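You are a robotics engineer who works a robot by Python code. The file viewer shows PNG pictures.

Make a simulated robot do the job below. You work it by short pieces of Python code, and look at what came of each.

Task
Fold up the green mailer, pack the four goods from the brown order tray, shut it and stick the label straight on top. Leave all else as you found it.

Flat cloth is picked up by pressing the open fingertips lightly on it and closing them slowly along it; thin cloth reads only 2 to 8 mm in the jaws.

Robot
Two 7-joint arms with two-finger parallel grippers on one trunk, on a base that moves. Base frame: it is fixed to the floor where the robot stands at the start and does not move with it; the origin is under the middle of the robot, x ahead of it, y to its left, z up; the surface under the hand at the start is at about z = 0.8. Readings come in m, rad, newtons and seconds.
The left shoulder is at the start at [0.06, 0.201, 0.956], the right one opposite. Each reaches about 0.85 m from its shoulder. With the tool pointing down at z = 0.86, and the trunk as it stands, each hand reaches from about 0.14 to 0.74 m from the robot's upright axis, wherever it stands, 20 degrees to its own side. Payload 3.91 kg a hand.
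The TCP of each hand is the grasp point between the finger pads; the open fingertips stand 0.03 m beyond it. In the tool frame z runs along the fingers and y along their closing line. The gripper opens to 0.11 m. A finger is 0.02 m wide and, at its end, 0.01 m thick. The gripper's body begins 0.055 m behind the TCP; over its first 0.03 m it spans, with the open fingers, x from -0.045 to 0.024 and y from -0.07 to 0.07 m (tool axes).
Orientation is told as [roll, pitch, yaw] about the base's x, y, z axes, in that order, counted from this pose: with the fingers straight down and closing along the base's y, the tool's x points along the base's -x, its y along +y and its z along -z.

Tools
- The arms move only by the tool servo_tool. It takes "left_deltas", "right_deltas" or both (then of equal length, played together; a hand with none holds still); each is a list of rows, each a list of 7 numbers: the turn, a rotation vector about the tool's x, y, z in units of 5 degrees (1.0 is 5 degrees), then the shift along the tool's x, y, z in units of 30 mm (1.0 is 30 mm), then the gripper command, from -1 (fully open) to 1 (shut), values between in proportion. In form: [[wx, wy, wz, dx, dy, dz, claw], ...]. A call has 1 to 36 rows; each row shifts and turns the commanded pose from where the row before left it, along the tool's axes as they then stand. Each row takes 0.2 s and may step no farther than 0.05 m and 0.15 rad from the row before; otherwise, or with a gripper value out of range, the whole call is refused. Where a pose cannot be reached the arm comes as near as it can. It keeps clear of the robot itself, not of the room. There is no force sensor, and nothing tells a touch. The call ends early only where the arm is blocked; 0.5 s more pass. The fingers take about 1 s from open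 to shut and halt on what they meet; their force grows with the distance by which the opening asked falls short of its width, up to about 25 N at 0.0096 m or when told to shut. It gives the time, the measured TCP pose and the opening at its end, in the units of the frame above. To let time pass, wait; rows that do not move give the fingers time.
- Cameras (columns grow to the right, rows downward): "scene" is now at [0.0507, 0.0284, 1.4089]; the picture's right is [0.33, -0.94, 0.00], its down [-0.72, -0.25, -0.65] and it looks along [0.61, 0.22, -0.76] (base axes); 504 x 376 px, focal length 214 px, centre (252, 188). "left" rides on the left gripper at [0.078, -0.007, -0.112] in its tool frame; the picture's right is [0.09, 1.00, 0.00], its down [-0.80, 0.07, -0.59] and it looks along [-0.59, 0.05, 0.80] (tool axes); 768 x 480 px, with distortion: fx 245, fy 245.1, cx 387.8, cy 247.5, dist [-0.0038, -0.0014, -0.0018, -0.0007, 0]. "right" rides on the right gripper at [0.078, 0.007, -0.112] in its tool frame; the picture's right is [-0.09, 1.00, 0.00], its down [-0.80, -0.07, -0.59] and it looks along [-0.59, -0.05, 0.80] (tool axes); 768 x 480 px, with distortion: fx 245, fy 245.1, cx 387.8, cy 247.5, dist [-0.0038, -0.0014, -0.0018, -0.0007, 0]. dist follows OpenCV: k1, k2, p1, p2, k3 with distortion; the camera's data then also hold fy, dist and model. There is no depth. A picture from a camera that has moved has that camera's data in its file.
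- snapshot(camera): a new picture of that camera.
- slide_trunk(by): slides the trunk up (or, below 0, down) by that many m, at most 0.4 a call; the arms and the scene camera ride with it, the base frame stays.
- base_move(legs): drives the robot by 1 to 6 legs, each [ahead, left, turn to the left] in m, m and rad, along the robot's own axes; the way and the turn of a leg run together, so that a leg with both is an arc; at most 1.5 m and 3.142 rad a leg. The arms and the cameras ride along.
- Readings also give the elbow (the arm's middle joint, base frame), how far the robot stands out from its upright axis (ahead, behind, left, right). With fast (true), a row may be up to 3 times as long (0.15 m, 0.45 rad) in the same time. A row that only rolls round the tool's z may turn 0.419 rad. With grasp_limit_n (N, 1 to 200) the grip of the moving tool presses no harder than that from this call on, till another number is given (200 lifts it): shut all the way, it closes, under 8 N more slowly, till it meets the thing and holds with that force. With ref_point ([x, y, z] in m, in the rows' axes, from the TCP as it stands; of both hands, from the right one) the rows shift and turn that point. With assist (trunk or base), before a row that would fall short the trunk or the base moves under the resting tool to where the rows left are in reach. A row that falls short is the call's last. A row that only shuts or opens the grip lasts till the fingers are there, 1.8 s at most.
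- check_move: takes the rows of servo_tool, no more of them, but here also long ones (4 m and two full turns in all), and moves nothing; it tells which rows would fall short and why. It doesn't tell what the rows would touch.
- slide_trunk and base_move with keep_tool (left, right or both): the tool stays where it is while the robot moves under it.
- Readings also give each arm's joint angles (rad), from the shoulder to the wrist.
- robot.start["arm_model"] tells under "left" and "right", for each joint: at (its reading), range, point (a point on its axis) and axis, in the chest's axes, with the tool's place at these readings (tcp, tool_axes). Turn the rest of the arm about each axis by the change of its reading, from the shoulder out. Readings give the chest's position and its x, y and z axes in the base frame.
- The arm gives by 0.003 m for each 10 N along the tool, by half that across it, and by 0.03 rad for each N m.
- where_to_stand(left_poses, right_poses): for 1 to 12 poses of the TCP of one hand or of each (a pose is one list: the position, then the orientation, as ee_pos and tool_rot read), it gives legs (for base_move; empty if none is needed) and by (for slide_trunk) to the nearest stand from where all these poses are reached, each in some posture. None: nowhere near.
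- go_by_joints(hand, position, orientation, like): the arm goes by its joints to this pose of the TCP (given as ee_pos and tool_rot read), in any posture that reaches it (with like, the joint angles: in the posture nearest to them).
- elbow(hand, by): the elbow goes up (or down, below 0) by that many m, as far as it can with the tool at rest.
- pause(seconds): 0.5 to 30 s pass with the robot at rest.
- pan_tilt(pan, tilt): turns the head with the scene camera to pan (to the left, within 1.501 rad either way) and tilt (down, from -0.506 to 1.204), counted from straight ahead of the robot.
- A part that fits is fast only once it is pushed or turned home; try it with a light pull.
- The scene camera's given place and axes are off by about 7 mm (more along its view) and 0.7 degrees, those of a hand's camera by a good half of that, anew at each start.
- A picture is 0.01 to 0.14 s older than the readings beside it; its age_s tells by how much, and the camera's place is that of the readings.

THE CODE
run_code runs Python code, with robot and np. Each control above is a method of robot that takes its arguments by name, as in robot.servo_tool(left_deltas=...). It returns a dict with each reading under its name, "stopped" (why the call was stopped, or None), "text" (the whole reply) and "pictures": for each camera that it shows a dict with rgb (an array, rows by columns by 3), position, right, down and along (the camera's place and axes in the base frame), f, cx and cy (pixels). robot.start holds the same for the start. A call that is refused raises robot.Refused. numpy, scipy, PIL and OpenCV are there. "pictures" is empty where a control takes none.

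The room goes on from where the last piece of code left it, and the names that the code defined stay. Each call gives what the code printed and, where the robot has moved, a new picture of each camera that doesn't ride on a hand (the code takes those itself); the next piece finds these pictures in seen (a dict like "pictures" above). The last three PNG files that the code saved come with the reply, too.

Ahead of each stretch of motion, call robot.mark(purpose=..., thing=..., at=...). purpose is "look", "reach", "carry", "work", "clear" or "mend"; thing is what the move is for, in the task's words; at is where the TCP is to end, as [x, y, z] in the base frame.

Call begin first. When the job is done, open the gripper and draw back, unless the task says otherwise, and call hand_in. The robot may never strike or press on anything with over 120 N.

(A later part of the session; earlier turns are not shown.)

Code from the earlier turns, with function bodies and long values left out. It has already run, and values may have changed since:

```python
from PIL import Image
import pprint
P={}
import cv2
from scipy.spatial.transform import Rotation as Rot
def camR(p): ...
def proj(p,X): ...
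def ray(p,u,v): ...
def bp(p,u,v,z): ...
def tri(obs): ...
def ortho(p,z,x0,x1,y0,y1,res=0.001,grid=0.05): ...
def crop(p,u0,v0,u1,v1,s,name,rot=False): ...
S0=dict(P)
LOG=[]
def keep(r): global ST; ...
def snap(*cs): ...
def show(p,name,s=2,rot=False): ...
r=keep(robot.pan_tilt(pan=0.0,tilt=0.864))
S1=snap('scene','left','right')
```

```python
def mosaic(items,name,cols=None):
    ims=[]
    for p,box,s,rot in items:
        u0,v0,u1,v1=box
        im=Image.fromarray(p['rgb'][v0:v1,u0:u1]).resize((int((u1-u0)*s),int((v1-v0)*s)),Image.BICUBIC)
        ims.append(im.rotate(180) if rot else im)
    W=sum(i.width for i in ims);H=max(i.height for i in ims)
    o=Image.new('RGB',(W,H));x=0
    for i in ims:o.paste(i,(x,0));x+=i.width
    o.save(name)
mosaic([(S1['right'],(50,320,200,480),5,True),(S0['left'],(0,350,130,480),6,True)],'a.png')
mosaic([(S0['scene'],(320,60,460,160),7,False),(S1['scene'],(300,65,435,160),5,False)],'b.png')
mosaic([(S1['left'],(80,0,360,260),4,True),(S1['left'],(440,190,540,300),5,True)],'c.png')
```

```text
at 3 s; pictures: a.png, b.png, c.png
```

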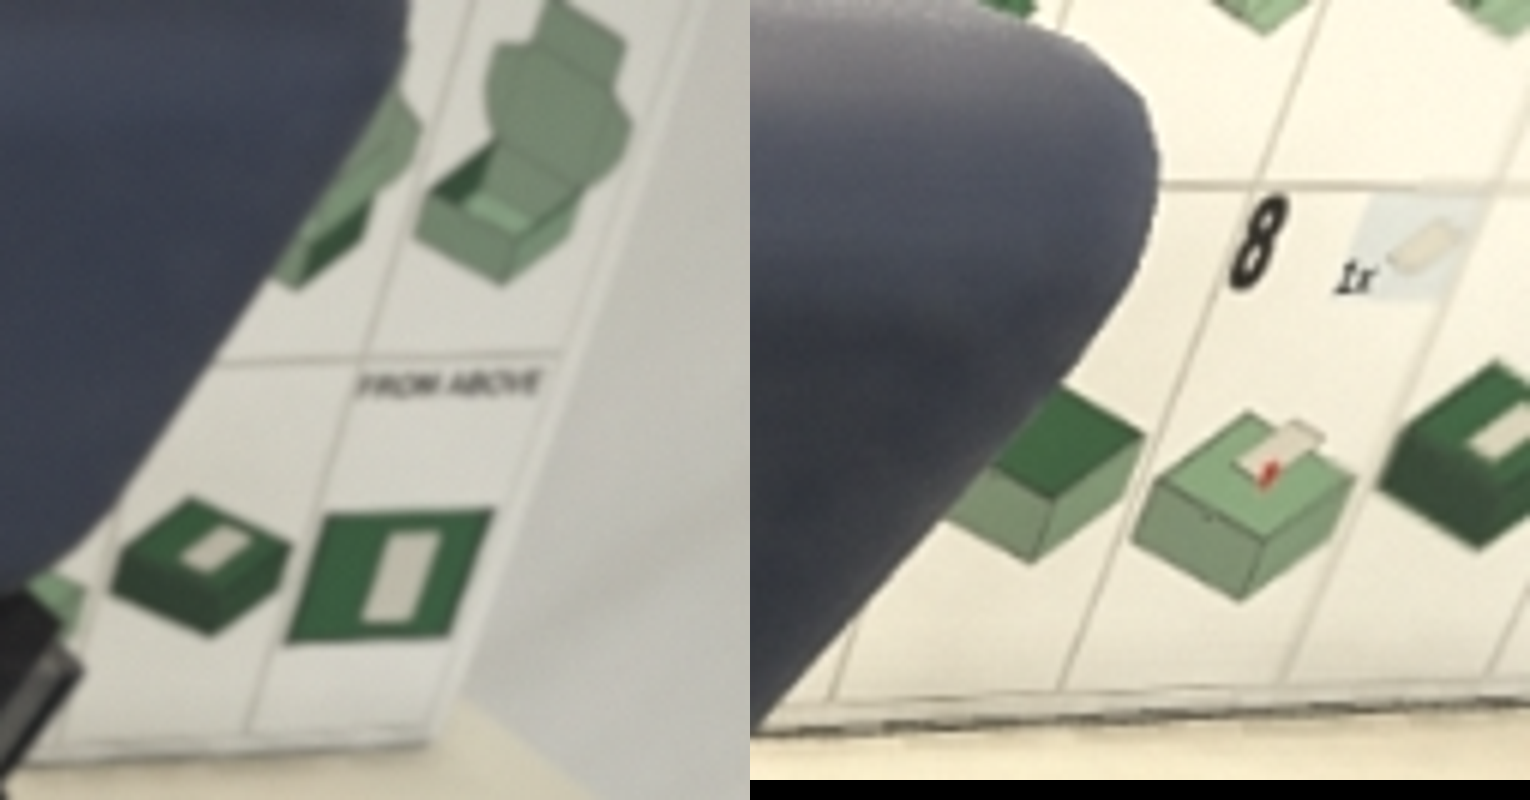

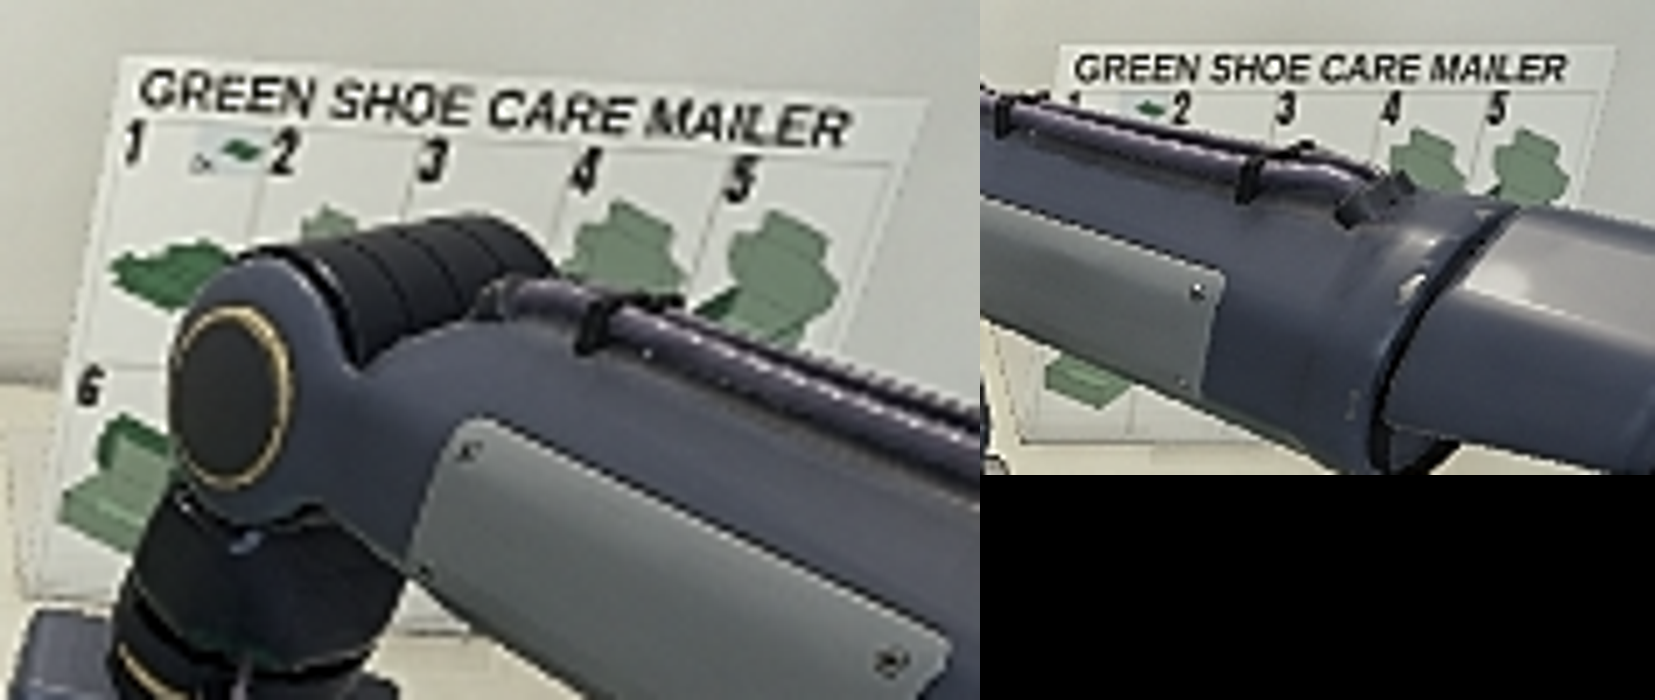

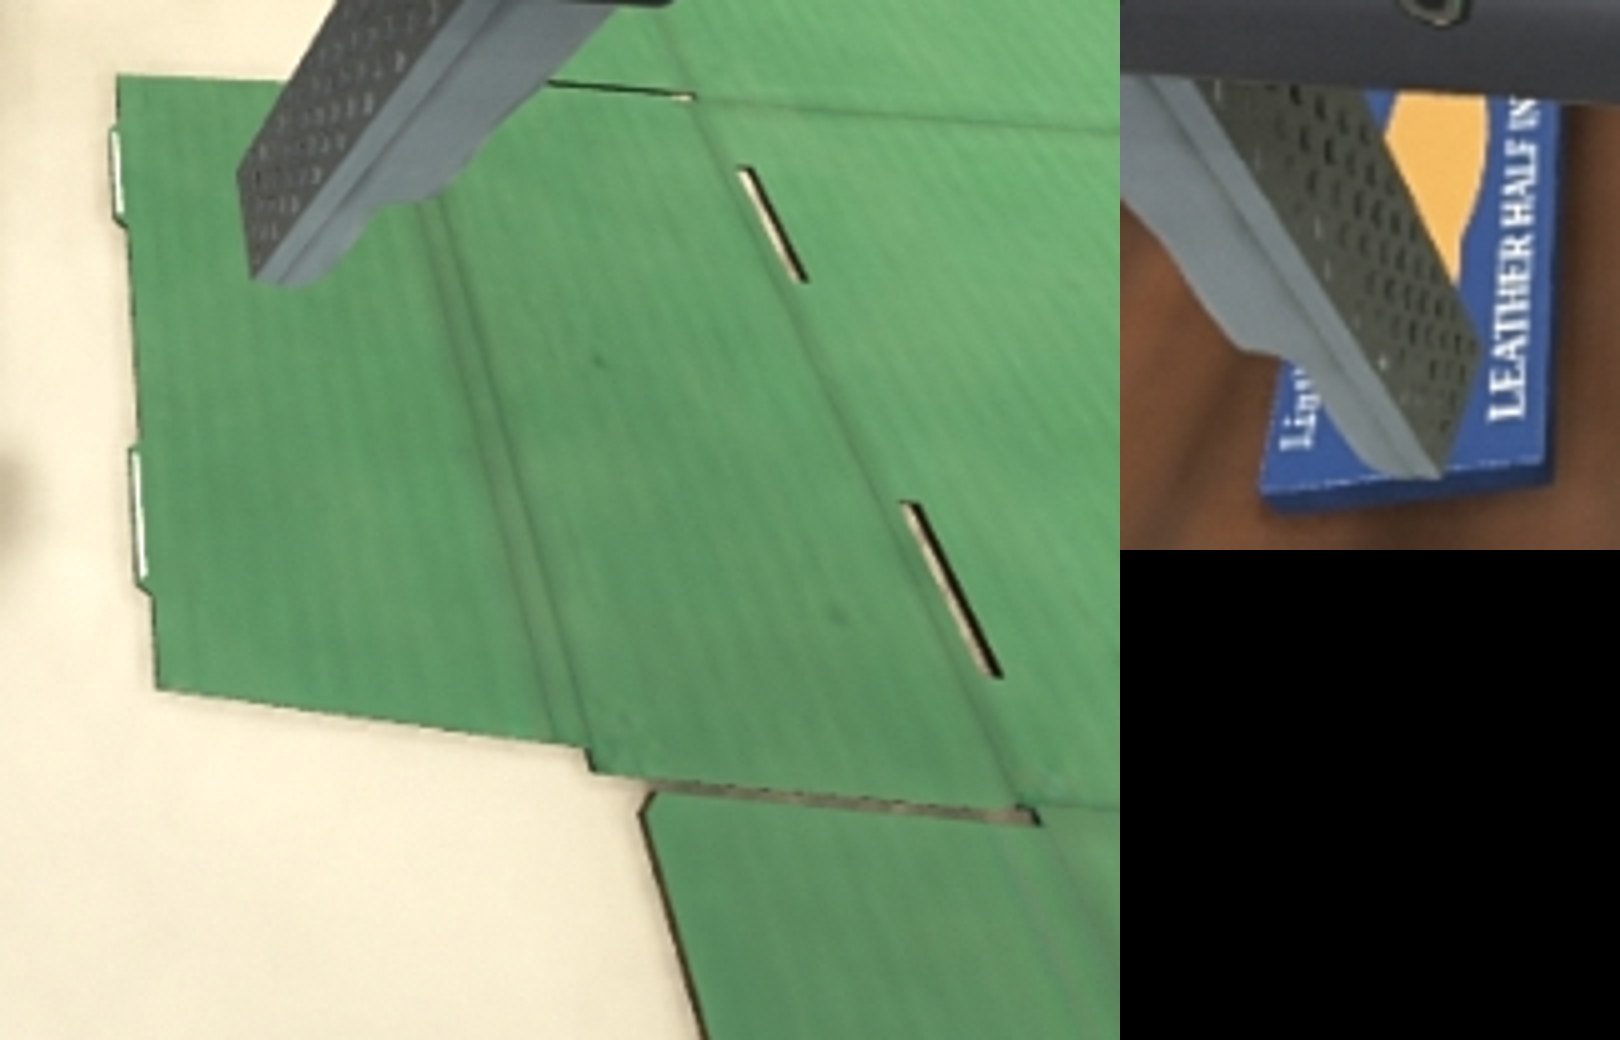

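```python
from scipy.optimize import least_squares
def R2(X,Y): return ((1536-X)/2-.5,(960-Y)/2-.5)   # rotated 2x view -> pixel
def N2(X,Y): return (X/2-.5,Y/2-.5)
def N3(X,Y): return (X/3-.5,Y/3-.5)
def C4(X,Y): return (360-X/4-.5,260-Y/4-.5)
obs=[] # (name, pic, cam, uv)
def add(p,cam,conv,d):
    for k,v in d.items(): obs.append((k,p,cam,conv(*v)))
add(S1['right'],'right',R2,dict(sLF0=(444,699),sLF1=(458,640),sLB0=(483,557),sLB1=(491,517),sRF0=(855,659),sRF1=(846,605),sRB0=(829,530),sRB1=(823,490),
  iLF=(108,761),iLB=(250,517),iRF=(1150,660),iRB=(1040,456),fL=(369,948),fR=(908,885),eLF=(212,915),eRF=(1051,822),oLF=(264,761),oRF=(1015,687),oLB=(376,499)))
add(S1['left'],'left',C4,dict(sLF0=(995,678),sLF1=(909,502),sLB0=(802,282),sLB1=(744,167),iLF=(158,688),iLB=(118,75),oLF=(594,770)))
add(S0['left'],'left',N2,dict(sLF0=(603,332),sLF1=(622,396),sLB0=(650,479),sLB1=(663,522),sRF0=(164,381),sRF1=(211,437),sRB0=(280,511),sRB1=(312,551),iLF=(970,254),iLB=(940,521),fL=(526,50),eLF=(741,81),oLF=(778,260),oLB=(805,539),iRB=(107,583)))
add(S0['right'],'right',N2,dict(sLF0=(1317,325),sLF1=(1302,376),sLB0=(1275,444),sLB1=(1263,480),sRF0=(929,423),sRF1=(932,463),sRB0=(939,517),sRB1=(942,548),iRF=(688,462),fL=(1395,125),fR=(906,269),eRF=(783,336),oRF=(797,426),oLF=(1502,244),iLB=(1518,441),oLB=(1381,477)))
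add(S1['scene'],'scene',N3,dict(sLF0=(639,651),sLF1=(642,625),sLB0=(648,587),sLB1=(651,566),sRF0=(859,651),sRF1=(856,626),sRB0=(852,588),sRB1=(850,566),iLF=(475,664),iLB=(511,555),iRF=(1024,664),iRB=(990,556),eLF=(548,724),eRF=(949,725)))
add(S0['scene'],'scene',N3,dict(sLF0=(677,572),sLF1=(683,549),sLB0=(692,519),sLB1=(697,500),sRF0=(878,595),sRF1=(879,571),sRB0=(879,539),sRB1=(879,519),iLF=(533,565),iLB=(573,479),iRF=(1034,623),eLF=(590,621),eRF=(952,667)))
def corr(p,c):
    q=dict(p);R=camR(p)  # rows: cam axes in world
    q['position']=p['position']+R.T@c[:3]
    Rn=Rot.from_rotvec(c[3:]).as_matrix()@R
    q['right'],q['down'],q['along']=Rn
    return q
def toolR(rpy): return Rot.from_euler('xyz',rpy).as_matrix()@np.diag([-1.,1,-1])
# fingertip pad corners (tool frame) in the hand cameras
def toolcam(h):
    p=S1[h];st=ST;R=toolR(st[h+'_tool_rot'])
    return R.T@(p['position']-st[h+'_ee_pos']),camR(p)@R
for h in('left','right'):
    print(h,*toolcam(h))
    R=toolR(robot.start[h+'_tool_rot']);print(R.T@(S0[h]['position']-robot.start[h+'_ee_pos']),camR(S0[h])@R)
names=sorted({o[0] for o in obs})
cams=['left','right','scene']
X0=np.array([np.mean([bp(o[1],*o[3],0.8)[:2] for o in obs if o[0]==n],0) for n in names])
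def res(x):
    c=x[:18].reshape(3,6);z=x[18];X=x[19:].reshape(-1,2)
    r=[]
    for n,p,cam,uv in obs:
        r+=list((proj(corr(p,c[cams.index(cam)]),np.r_[X[names.index(n)],z])-uv)/0.6)
    r+=list((c[:,:3]/np.array([[.003],[.003],[.006]])).ravel())+list((c[:,3:]/np.array([[.006],[.006],[.01]])).ravel())
    return np.array(r)
s=least_squares(res,np.r_[np.zeros(18),0.8,X0.ravel()],x_scale=0.001)
print(np.round(s.x[:18].reshape(3,6),4),s.x[18],np.sqrt(np.mean(s.fun**2)))
cov=np.linalg.inv(s.jac.T@s.jac);print(np.sqrt(np.diag(cov))[:21].round(4))
for n,X in zip(names,s.x[19:].reshape(-1,2)):print(n,X.round(4))
CAL={c:s.x[:18].reshape(3,6)[i] for i,c in enumerate(cams)}
```

```text
left [ 0.07804604 -0.00605567 -0.11173224] [[ 8.75815502e-02  9.96142994e-01 -5.17119760e-04]
 [-8.00722982e-01  7.00707059e-02 -5.94943966e-01]
 [-5.92722750e-01  5.25157566e-02  8.03712739e-01]]
[ 0.07749582 -0.00553207 -0.10967207] [[ 8.61055136e-02  9.96287818e-01  7.17608065e-04]
 [-8.01365199e-01  6.97051306e-02 -5.94168934e-01]
 [-5.91946007e-01  5.06116422e-02  8.04342139e-01]]
right [ 0.07831175  0.0072875  -0.11088793] [[-0.09010099  0.99590658 -0.00185802]
 [-0.79986675 -0.07347741 -0.59558453]
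 [-0.59325987 -0.05213983  0.80328387]]
[ 0.07938906  0.0066     -0.11097944] [[-9.00998550e-02  9.95900000e-01  1.90099935e-04]
 [-8.01593799e-01 -7.25000000e-02 -5.93398703e-01]
 [-5.91095404e-01 -5.36000000e-02  8.04891498e-01]]
[[ 0.0001  0.0031  0.0021  0.0028  0.0021  0.0012]
 [ 0.0014 -0.002  -0.0026 -0.0035 -0.0022  0.0004]
 [ 0.0033  0.0031  0.0033  0.0112 -0.0029  0.0013]] 0.8016974571181795 0.5634235203921004
[0.0016 0.0019 0.002  0.003  0.0021 0.002  0.0019 0.002  0.002  0.0026
 0.0017 0.0019 0.0039 0.0039 0.0022 0.0049 0.0048 0.0026 0.0022 0.0018
 0.0016]
eLF [0.3835 0.3437]
eRF [ 0.4616 -0.0561]
fL [0.3817 0.2638]
fR [0.4293 0.0183]
iLB [0.5869 0.4798]
iLF [0.4344 0.4492]
iRB [ 0.7015 -0.1048]
iRF [ 0.5492 -0.1349]
oLB [0.6102 0.3954]
oLF [0.4445 0.3629]
oRF [ 0.5256 -0.0511]
sLB0 [0.5719 0.2959]
sLB1 [0.6046 0.3032]
sLF0 [0.4843 0.279 ]
sLF1 [0.5179 0.2861]
sRB0 [0.6184 0.059 ]
sRB1 [0.6521 0.0641]
sRF0 [0.5317 0.0422]
sRF1 [0.5651 0.0475]
at 3 s; pictures: none, as the robot has not moved
```

```python
def C5(X,Y): return (540-(X-1120)/5-.5,300-Y/5-.5)
NOM={}
for h,sg in(('left',1),('right',-1)):
    Rn=np.mean([toolcam(h)[1],camR(S0[h])@toolR(robot.start[h+'_tool_rot'])],0);U,_,Vt=np.linalg.svd(Rn);Rn=U@Vt
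    q={k:S1[h][k] for k in('f','cx','cy','fy','dist')};q['position']=np.array([0.078,-0.007*sg,-0.112]);q['right'],q['down'],q['along']=Rn
    NOM[h]=q
tips=np.array([[.01,.055,.03],[-.01,.055,.03],[.01,-.055,.03],[-.01,-.055,.03]])
print(proj(corr(NOM['left'],CAL['left']),tips),proj(NOM['left'],tips))
print(C5(1440,478),C5(1480,352),C4(252,278),C4(237,175))
print(proj(corr(NOM['right'],CAL['right']),tips),proj(NOM['right'],tips))
print(R2(586,555),R2(593,506),R2(932,527),R2(918,483))
class Fr:
    def __init__(s,x,y,yaw,z=0.7985): s.o=np.array([x,y,z]);s.yaw=yaw;s.R=Rot.from_euler('z',yaw).as_matrix()
    def w(s,X): return np.asarray(X,float)@s.R.T+s.o
    def l(s,X): return (np.asarray(X,float)-s.o)@s.R
F=Fr(0.5682,0.1721,0.194)
def orthoF(p,z,x0,x1,y0,y1,res=0.001,grid=0.05,F_=None):
    F_=F_ or F
    q=dict(p);q['position']=F_.l(p['position']);q['right'],q['down'],q['along']=camR(p)@F_.R
    return ortho(q,z,x0,x1,y0,y1,res,grid)
Image.fromarray(orthoF(corr(S1['right'],CAL['right']),0.003,-0.2,0.22,-0.32,0.32,0.0004)).save('a.png')
Image.fromarray(orthoF(corr(S0['scene'],CAL['scene']),0.003,-0.25,0.5,-0.4,0.4,0.0007)).save('b.png')
Image.fromarray(orthoF(corr(S0['right'],CAL['right']),0.003,-0.1,0.35,-0.1,0.35,0.0004)).save('c.png')
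for n,X in zip(names,s.x[19:].reshape(-1,2)):print(n,F.l(np.r_[X,0.8]).round(4))
```

```text
[[476.19014318 201.49145237]
 [467.36980494 228.19206752]
 [300.3202179  186.99714291]
 [304.15419666 215.69434793]] [[474.56111055 207.61233304]
 [465.98331196 233.57193157]
 [301.13445084 193.66642673]
 [304.82737866 221.56247826]]
(475.5, 203.9) (467.5, 229.1) (296.5, 190.0) (300.25, 215.75)
[[470.23130073 198.51523385]
 [466.98804474 225.62642681]
 [299.89672127 212.4236481 ]
 [308.46692202 237.72463279]] [[474.52079503 193.43812602]
 [470.93433002 221.33000954]
 [301.14705415 207.87252285]
 [309.82899994 233.81924666]]
(474.5, 202.0) (471.0, 226.5) (301.5, 216.0) (308.5, 238.0)
eLF [-0.1481  0.204   0.0015]
eRF [-0.1486 -0.2034  0.0015]
fL [-0.1654  0.126   0.0015]
fR [-0.1659 -0.1241  0.0015]
iLB [0.0777 0.2983 0.0015]
iLF [-0.0779  0.2977  0.0015]
iRB [ 0.0774 -0.2974  0.0015]
iRF [-0.0779 -0.2976  0.0015]
oLB [0.0843 0.211  0.0015]
oLF [-0.0846  0.2111  0.0015]
oRF [-0.0848 -0.2108  0.0015]
sLB0 [0.0275 0.1208 0.0015]
sLB1 [0.061  0.1216 0.0015]
sLF0 [-0.0617  0.1211  0.0015]
sLF1 [-0.0274  0.1215  0.0015]
sRB0 [ 0.0275 -0.1206  0.0015]
sRB1 [ 0.0615 -0.1221  0.0015]
sRF0 [-0.0609 -0.1204  0.0015]
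sRF1 [-0.027  -0.1217  0.0015]
at 3 s; pictures: a.png, b.png, c.png
```

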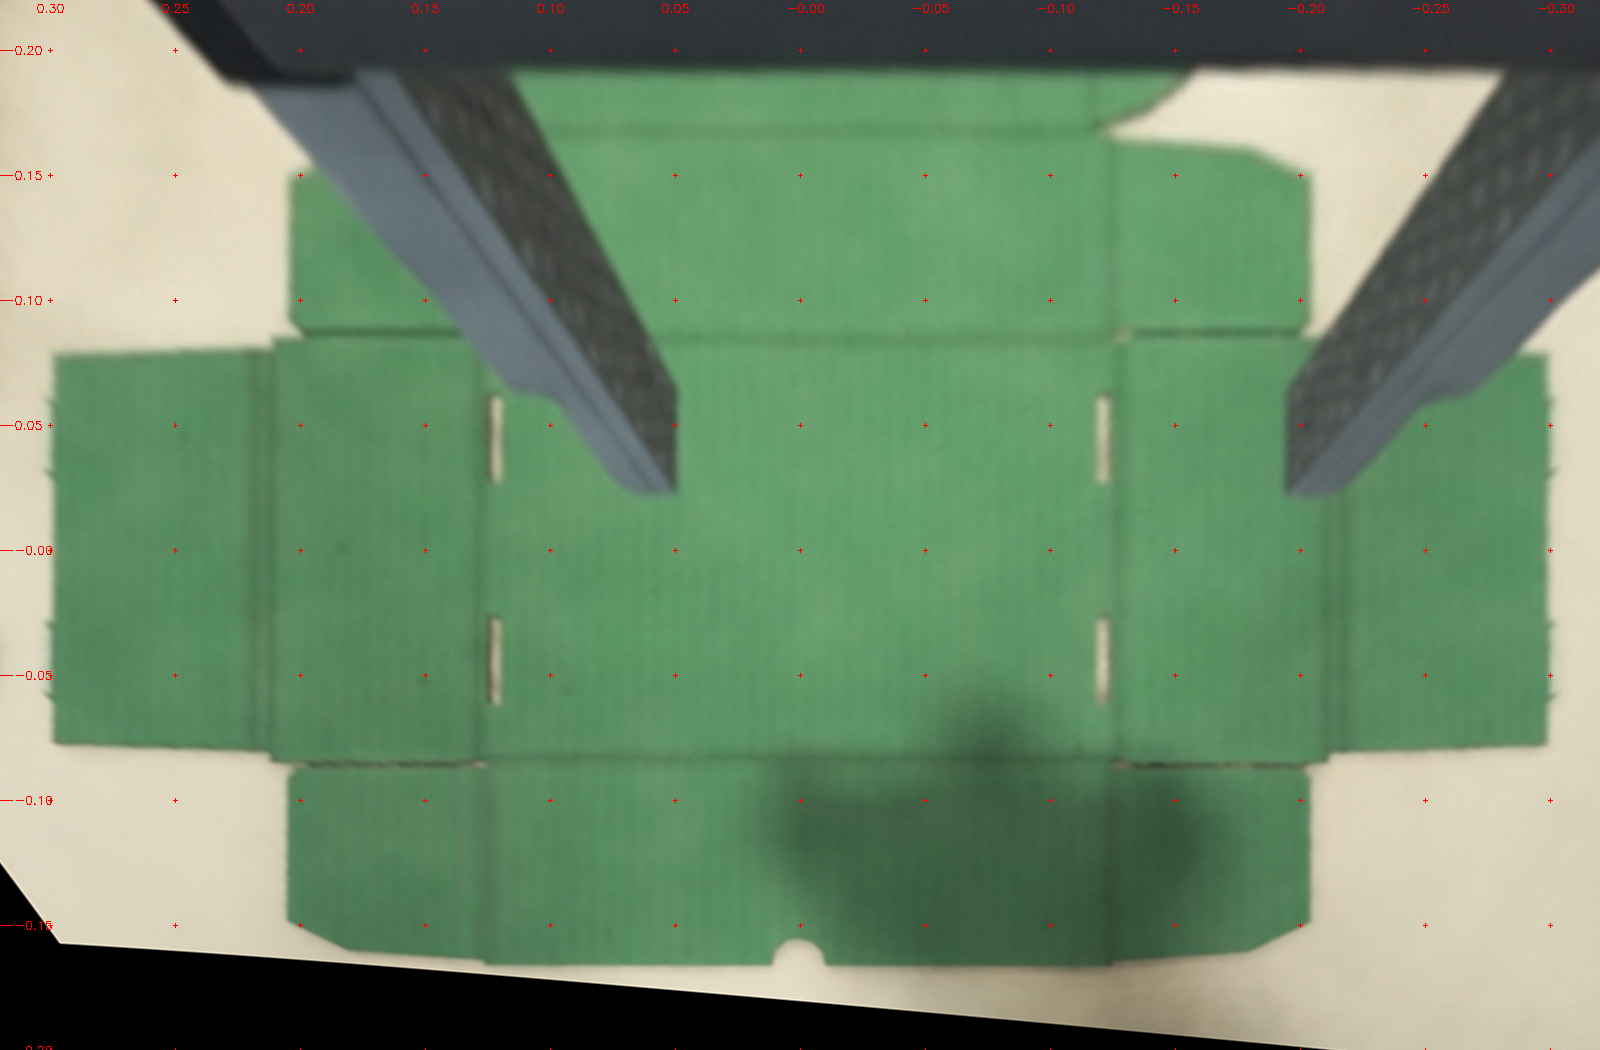

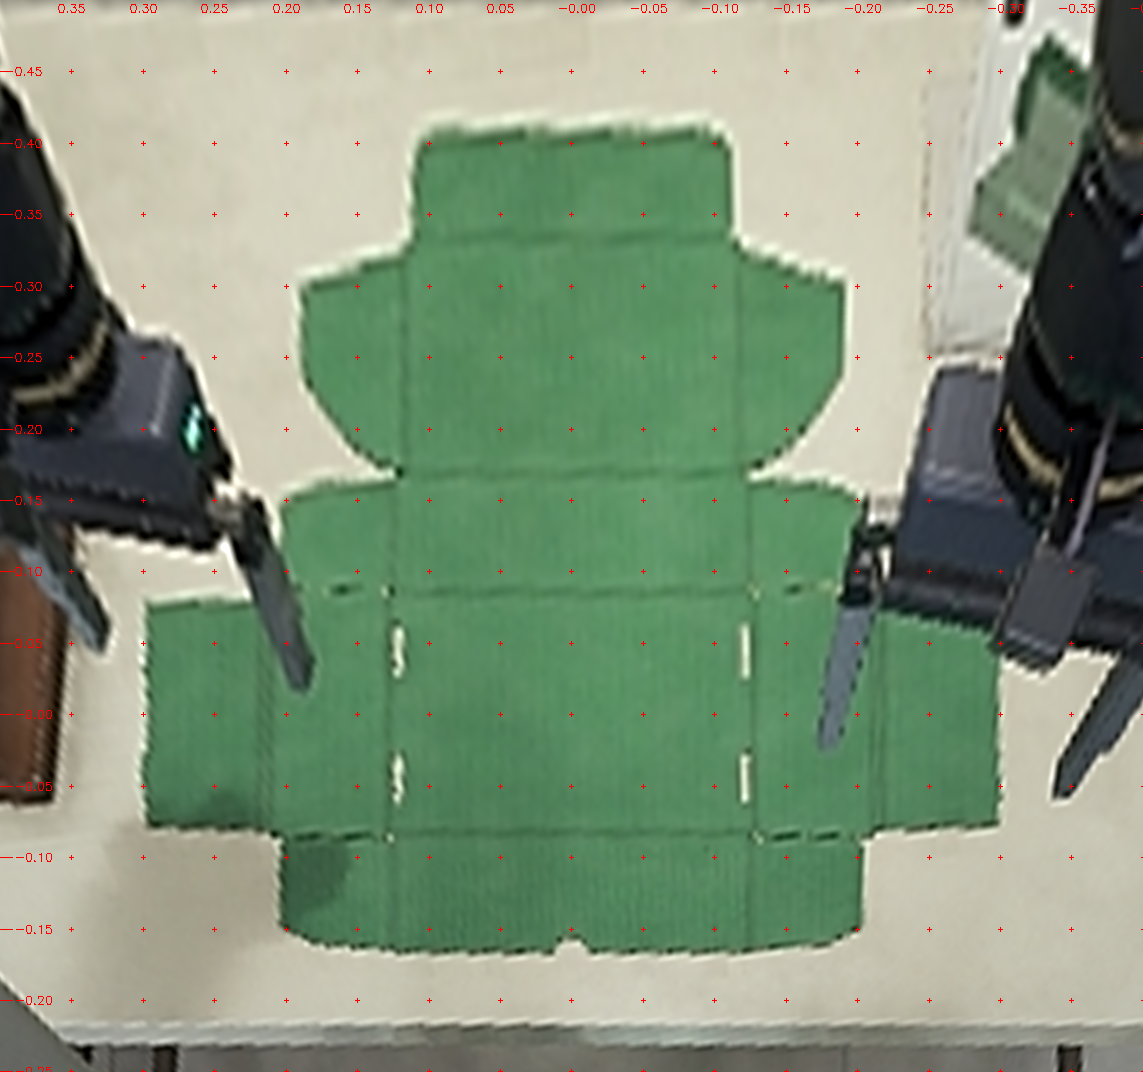

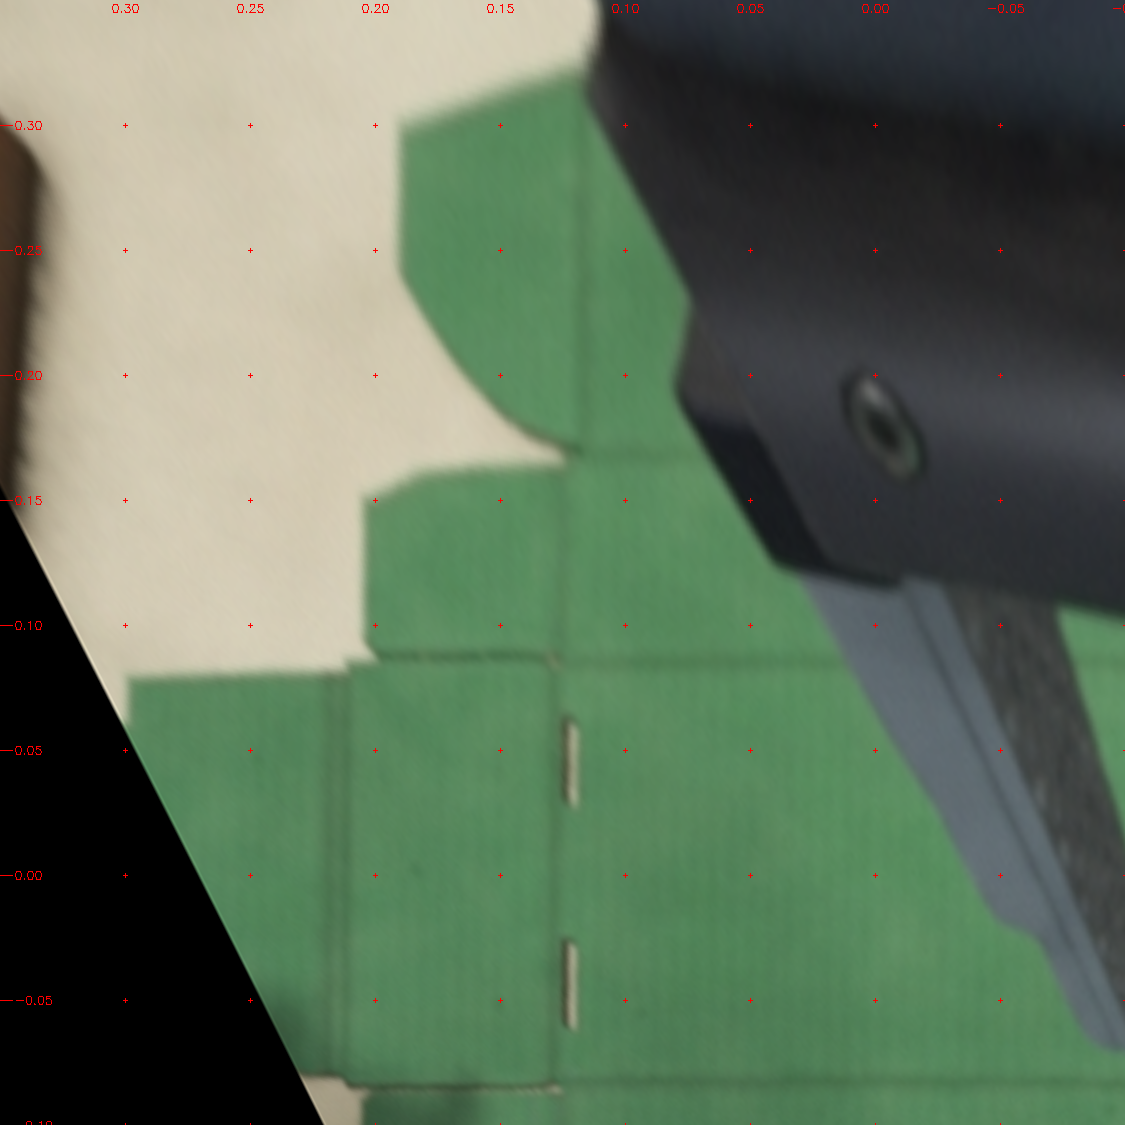

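```python
from scipy.spatial.transform import Slerp
from scipy.interpolate import PchipInterpolator, CubicSpline
D=np.diag([-1.,1,-1]);rad=np.radians
def ori(yaw=0,ru=0,rv=0):
    return (Rot.from_euler('x',rad(ru))*Rot.from_euler('y',rad(rv))*Rot.from_euler('z',rad(yaw))).as_matrix()@D
def meas(h,st=None):
    st=st or ST
    return F.l(st[h+'_ee_pos']),F.R.T@toolR(st[h+'_tool_rot']),st[h+'_width']
CMD={h:list(meas(h)) for h in('left','right')}
for h in CMD: CMD[h][2]=0.11
def tip(p,R,w,side=0,x=0,z=0.03):
    "pose whose finger point (side=+1/-1 pad, 0 middle) lies at p"
    return (np.array(p,float)-R@np.array([x,side*w/2,z]),R,w)
def rows_of(start,poses):
    p,R,_=start;out=[]
    for q,Q,w in poses:
        out.append([float(a) for a in np.r_[Rot.from_matrix(R.T@Q).as_rotvec()/rad(5),R.T@(q-p)/0.03,np.clip(1-2*w/0.11,-1,1)]]);p,R=q,Q
    return out
def path(start,keys,v=0.04,wv=0.13,n=None,ease=True):
    "smooth path through key poses, one pose per row"
    K=[start]+list(keys)
    d=[max(np.linalg.norm(b[0]-a[0])/v,Rot.from_matrix(a[1].T@b[1]).magnitude()/wv,abs(b[2]-a[2])/0.05,0.05) for a,b in zip(K,K[1:])]
    t=np.r_[0,np.cumsum(d)]
    fp=PchipInterpolator(t,np.array([k[0] for k in K]));fw=PchipInterpolator(t,[k[2] for k in K]);fr=Slerp(t,Rot.from_matrix([k[1] for k in K]))
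    N=n or int(np.ceil(t[-1]*(1.15 if ease else 1)+(0.7 if ease else 0)))
    while True:
        s=np.arange(1,N+1)/N
        if ease: s=0.65*s+0.35*(0.5-0.5*np.cos(np.pi*s))
        tt=np.clip(s*t[-1],0,t[-1]);out=[(fp(a),fr(a).as_matrix(),float(fw(a))) for a in tt]
        r=np.array(rows_of(start,out))
        if np.linalg.norm(r[:,:3],axis=1).max()*rad(5)<0.149 and np.linalg.norm(r[:,3:6],axis=1).max()*.03<0.0495: return out
        N+=1
def hold(pose,n): return [tuple(pose)]*n
def report(hs=('left','right')):
    for h in hs:
        p,R,w=meas(h);c=CMD[h]
        print(h,'tcp',p.round(4),'err mm',((p-c[0])*1000).round(1),'rot err',np.degrees(Rot.from_matrix(R@c[1].T).as_rotvec()).round(2),'w %.4f/%.4f'%(w,c[2]),'q',ST[h+'_joint angles'])
def pad(L,Rr):
    n=max(len(L or []),len(Rr or []))
    f=lambda X:None if not X else list(X)+[X[-1]]*(n-len(X))
    return f(L),f(Rr),n
def check(left=None,right=None):
    left,right,n=pad(left,right);kw={}
    if left:kw['left_deltas']=rows_of(CMD['left'],left[:36])
    if right:kw['right_deltas']=rows_of(CMD['right'],right[:36])
    print(n,'rows',robot.check_move(**kw)['text'])
def run(left=None,right=None,**kw0):
    left,right,n=pad(left,right)
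    for i in range(0,n,36):
        kw=dict(kw0)
        for h,X in(('left',left),('right',right)):
            if X: kw[h+'_deltas']=rows_of(CMD[h],X[i:i+36])
        r=keep(robot.servo_tool(**kw))
        for h,X in(('left',left),('right',right)):
            if X: CMD[h]=list(X[i:i+36][-1])
        LOG[-1]['cmd']={h:list(CMD[h]) for h in CMD}
        if r['stopped']:
            print('STOPPED',r['stopped']);report();return False
    print('t',r['time']);report();return True
def mark(purpose,thing,pose): robot.mark(purpose=purpose,thing=thing,at=[float(a) for a in F.w(pose[0])])
Lk=tip([-0.176,0.045,0.022],ori(-90,0,-4),0.08,-1)
Rk=tip([0.02,-0.055,0.022],ori(0),0.10)
Lp=path(CMD['left'],[Lk]);Rp=path(CMD['right'],[Rk],n=len(Lp))
check(Lp,Rp)
print(CMD)
```

```text
15 rows every row is in reach
{'left': [array([-0.02369648,  0.35971627,  0.1357    ]), array([[-0.9999935 ,  0.00299599, -0.00200599],
       [ 0.00299999,  0.99999351, -0.00199399],
       [ 0.002     , -0.00199999, -0.999996  ]]), 0.11], 'right': [array([-0.05439714, -0.06523681,  0.1999    ]), array([[-0.9999935 ,  0.00199099, -0.00300598],
       [ 0.00199999,  0.99999352, -0.00299399],
       [ 0.003     , -0.00299998, -0.999991  ]]), 0.11]}
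at 3 s; pictures: scene
```

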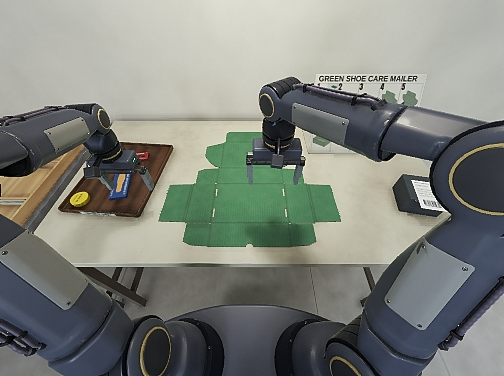

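```python
mark('reach','green mailer',Lk)
run(Lp,Rp)
S2=snap('scene','left','right')
show(S2['left'],'left.png',2,True);show(S2['right'],'right.png',2,True);show(S2['scene'],'scene.png',3)
for h in('left','right'):
    p,R,w=CMD[h];print(h,'cam-derived tcp err',((F.l(S2[h]['position'])-R@NOM[h]['position']-p)*1000).round(1))
```

```text
t 7.4
left tcp [-0.137   0.0444  0.0559] err mm [ 1.2 -0.6  1.2] rot err [ 0.11 -0.13 -0.07] w 0.0798/0.0800 q [-0.309, 0.492, 0.311, 2.056, -0.648, 0.869, -0.497]
right tcp [ 0.0207 -0.053   0.0541] err mm [0.7 2.  2.1] rot err [-0.17  0.06 -0.11] w 0.1000/0.1000 q [-0.368, 0.798, 0.01, 1.435, -0.382, 1.073, 0.586]
left cam-derived tcp err [ 1.5 -0.5 -0.8]
right cam-derived tcp err [-1.4  2.3  0.7]
at 7 s; pictures: scene, left.png, right.png, scene.png
```

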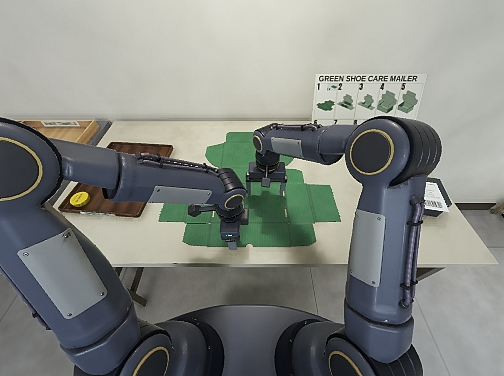

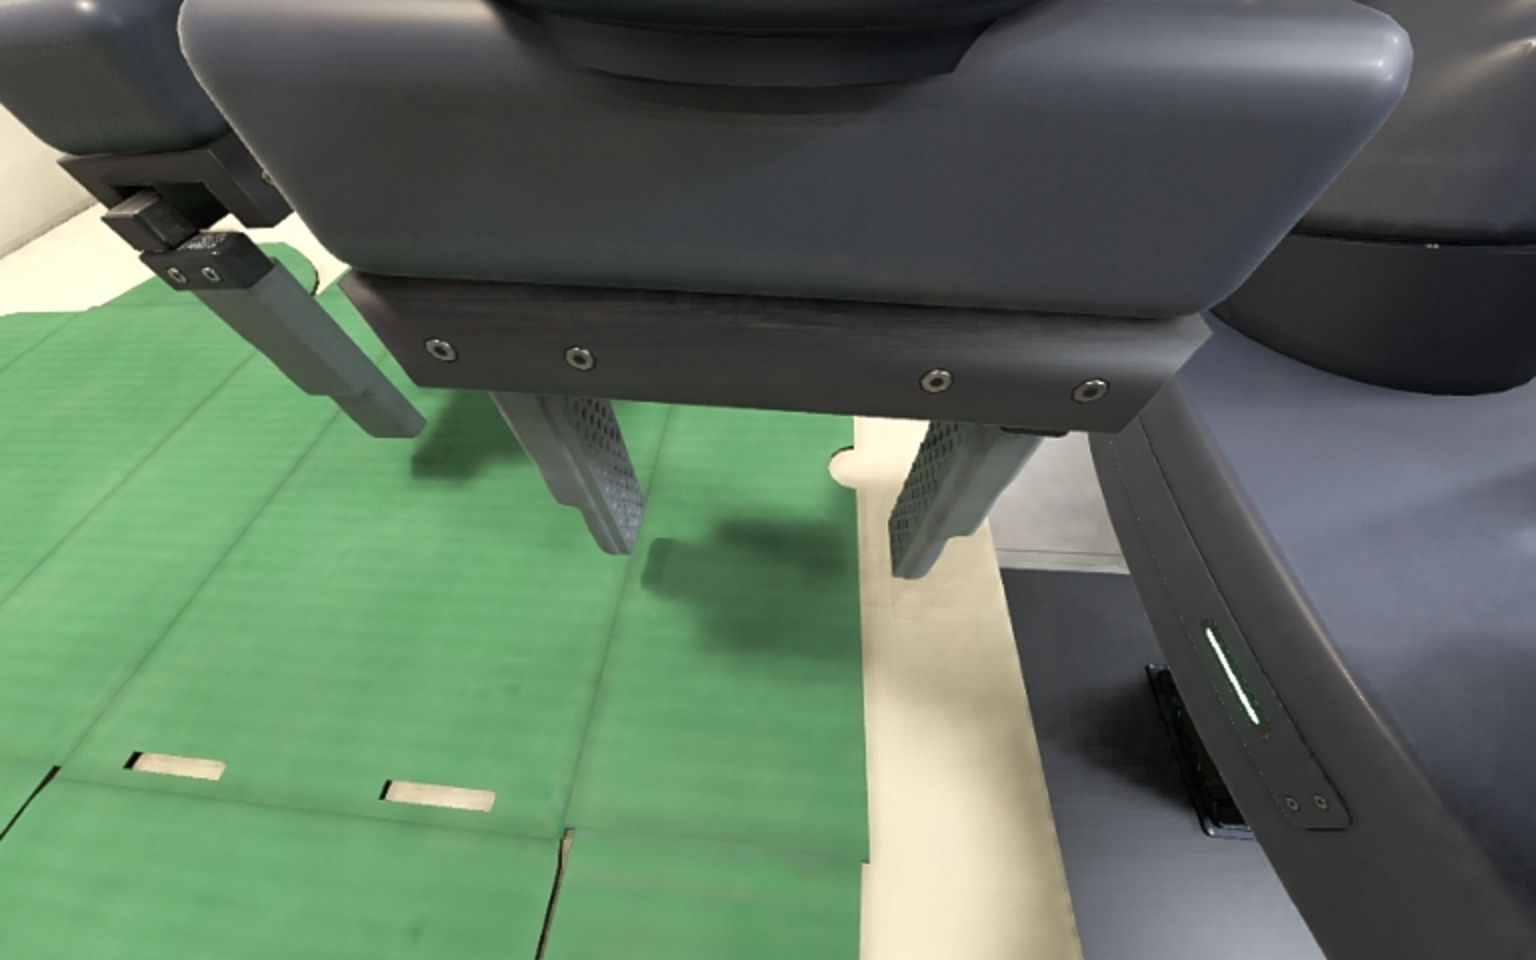

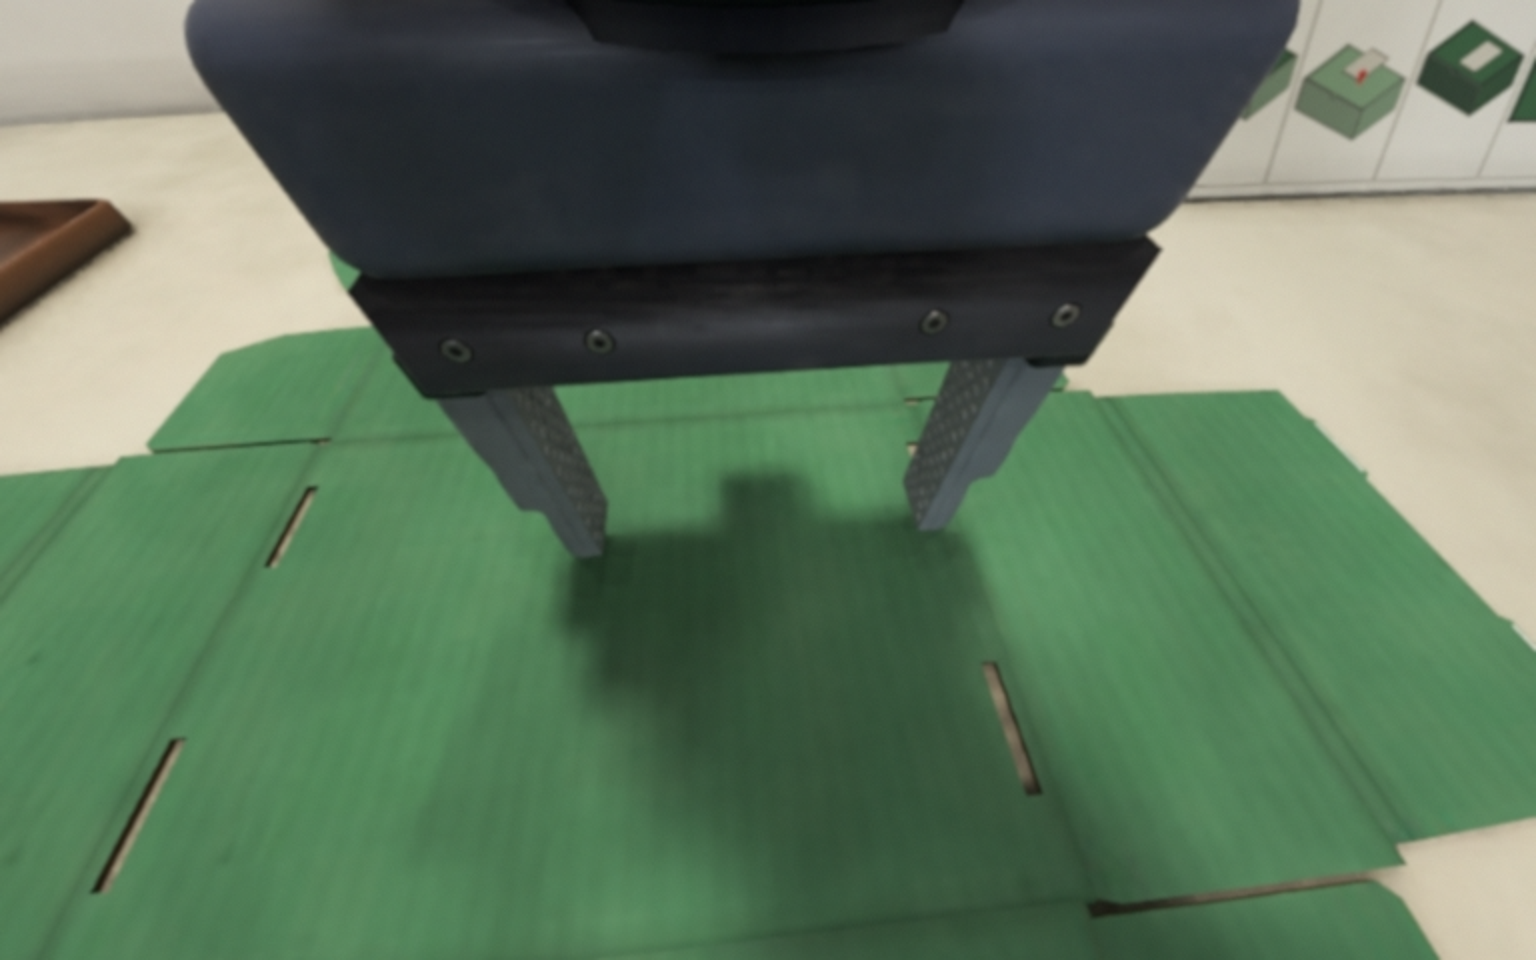

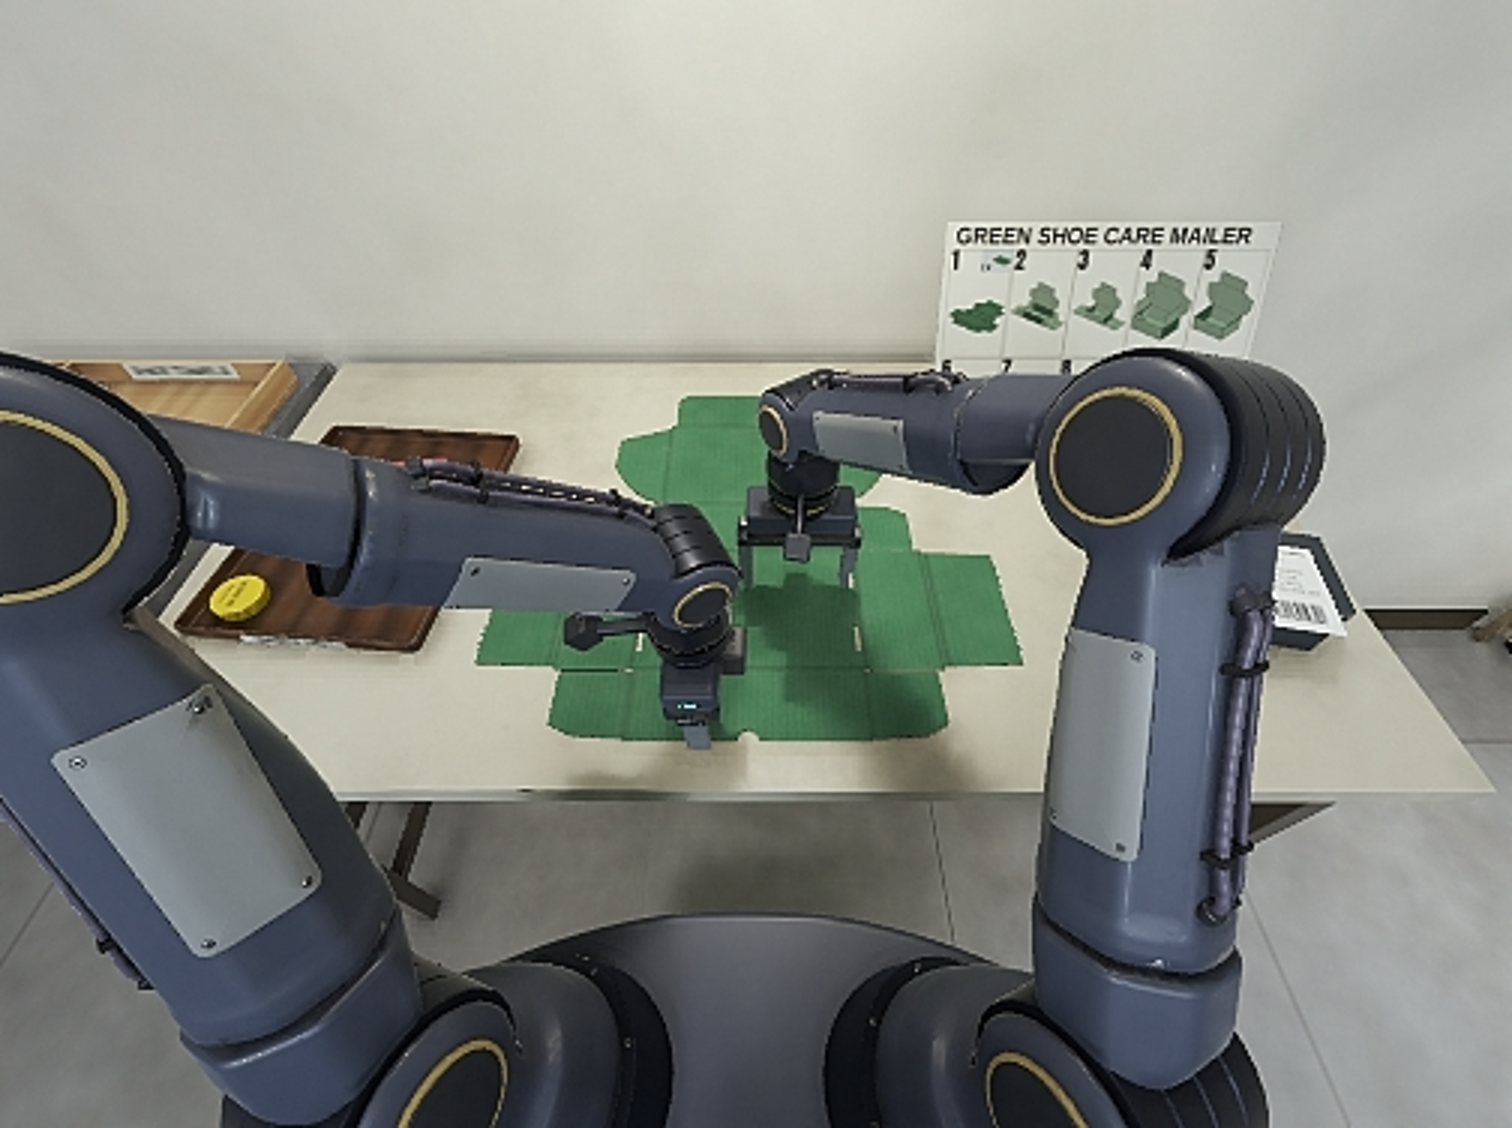

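```python
add(S2['left'],'left',R2,dict(sLF0=(494,801),sLF1=(383,790),sLB0=(223,771),sLB1=(129,760),fL=(870,863),nL=(856,488),nR=(854,446),oLFr=(570,829)))
add(S2['right'],'right',R2,dict(sLF0=(97,893),sLF1=(179,738),sLB0=(270,567),sLB1=(312,487),sRF0=(1034,795),sRF1=(990,662),oRF=(1405,863),iRB=(1280,391),oLB=(118,458)))
add(S1['right'],'right',R2,dict(nL=(622,918),nR=(668,914)))
add(S0['left'],'left',N2,dict(nL=(245,94),nR=(194,102)))
obs=[o for o in obs if o[0]!='oLFr']
G0=dict(s0=0.0612,s1=0.0273,sv=0.1212,iu=0.0778,iv=0.2977,fu=0.1657,fv=0.125,eu=0.1483,ev=0.2037,ou=0.0846,ov=0.211,nv=0.0105)
def feat(n,g):
    if n[0]=='s':
        sv=1 if n[1]=='L' else -1
        u={'F0':-g['s0'],'F1':-g['s1'],'B0':g['s1'],'B1':g['s0']}[n[2:]];return [u,sv*g['sv']]
    sv=1 if n[1]=='L' else -1
    if n[0]=='f':return [-g['fu'],sv*g['fv']]
    if n[0]=='n':return [-g['fu'],sv*g['nv']]
    su=-1 if n[2]=='F' else 1
    return [su*g[n[0]+'u'],sv*g[n[0]+'v']]
pics=[];[pics.append(o[1]) for o in obs if not any(o[1] is q for q in pics)]
tobs={'left':[(0.11,[C5(1440,478),C5(1480,352),C4(252,278),C4(237,175)]),(0.08,[R2(631,554),R2(644,503),R2(893,577),R2(889,524)])],
      'right':[(0.11,[R2(586,555),R2(593,506),R2(932,527),R2(918,483)]),(0.10,[R2(601,555),R2(607,505),R2(918,529),R2(905,484)])]}
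def res(x):
    c=x[:18].reshape(3,6);Fx=Fr(*x[18:22]);g=dict(zip(G0,x[22:34]));fw,fz,fy=x[34:37];e=x[37:].reshape(-1,6)
    cp=[None]*len(pics);r=[]
    for n,p,cam,uv in obs:
        i=[p is q for q in pics].index(True)
        if cp[i] is None:cp[i]=corr(p,c[cams.index(cam)]+e[i])
        r+=list((proj(cp[i],Fx.w(feat(n,g)+[0]))-uv)/0.6)
    for j,h in enumerate(('left','right')):
        for w,uv in tobs[h]:
            X=np.array([[fw,w/2+fy,fz],[-fw,w/2+fy,fz],[fw,-w/2-fy,fz],[-fw,-w/2-fy,fz]])
            r+=list((proj(corr(NOM[h],c[j]),X)-uv).ravel()/1.0)
    r+=list((c[:,:3]/np.array([[.003],[.003],[.006]])).ravel())+list((c[:,3:]/np.array([[.006],[.006],[.01]])).ravel())
    r+=list((e/np.r_[[.0008]*3,[.0012]*3]).ravel())+[(fw-.01)/.001,(fz-.03)/.0005,fy/.0005]
    return np.array(r)
s=least_squares(res,np.r_[np.zeros(18),0.5682,0.1721,0.194,0.8015,list(G0.values()),.01,.03,0,np.zeros(6*len(pics))],x_scale=0.001)
sd=np.sqrt(np.diag(np.linalg.inv(s.jac.T@s.jac)))
print(s.x[:18].reshape(3,6).round(4),'\nframe',s.x[18:22].round(4),sd[18:22].round(4),dict(zip(G0,s.x[22:34].round(4))),s.x[34:37].round(4),np.sqrt(np.mean(s.fun**2)))
print((s.x[37:].reshape(-1,6)*1000).round(1))
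print(s.fun[2*len(obs):2*len(obs)+32].round(1))
CAL={c:s.x[:18].reshape(3,6)[i] for i,c in enumerate(cams)}
```

```text
[[ 0.0016  0.0032  0.0032 -0.0048  0.0031  0.0033]
 [-0.0007 -0.0033 -0.0013 -0.0037 -0.0049  0.0021]
 [ 0.0039  0.0036  0.0016  0.0126 -0.0019  0.0025]] 
frame [0.5673 0.172  0.1957 0.8001] [0.0007 0.0004 0.0017 0.0012] {'s0': np.float64(0.0616), 's1': np.float64(0.0271), 'sv': np.float64(0.1217), 'iu': np.float64(0.0776), 'iv': np.float64(0.2988), 'fu': np.float64(0.166), 'fv': np.float64(0.1255), 'eu': np.float64(0.1485), 'ev': np.float64(0.2044), 'ou': np.float64(0.0846), 'ov': np.float64(0.2115), 'nv': np.float64(0.0108)} [0.0091 0.0299 0.0007] 0.5872849312941463
[[ 0.4 -0.  -1.  -0.1 -0.3 -0.9]
 [-0.5 -0.5  0.8 -0.2 -0.3 -0.3]
 [-0.6  0.5 -1.1 -0.3  0.3  0.1]
 [ 0.2  0.4 -0.3 -0.1 -0.3  0.4]
 [ 0.1 -0.   0.  -0.1 -0.   0.2]
 [-0.   0.1  0.   0.3 -0.  -0.1]
 [-0.2 -1.1 -0.2 -0.1  0.6  0.4]
 [-0.4  0.1  1.2  0.3  0.3  0.5]]
[-0.1  0.8 -0.1  0.   0.2 -0.4  0.1  0.2  0.2  0.2  0.1 -0.6  0.5  0.7
  0.5  0.3  0.1 -0.4  0.2 -0.2 -0.6 -0.7  0.2  0.4 -0.5  0.2 -0.3 -0.1
 -0.1 -0.3  0.7  0.4]
at 7 s; pictures: none, as the robot has not moved
```

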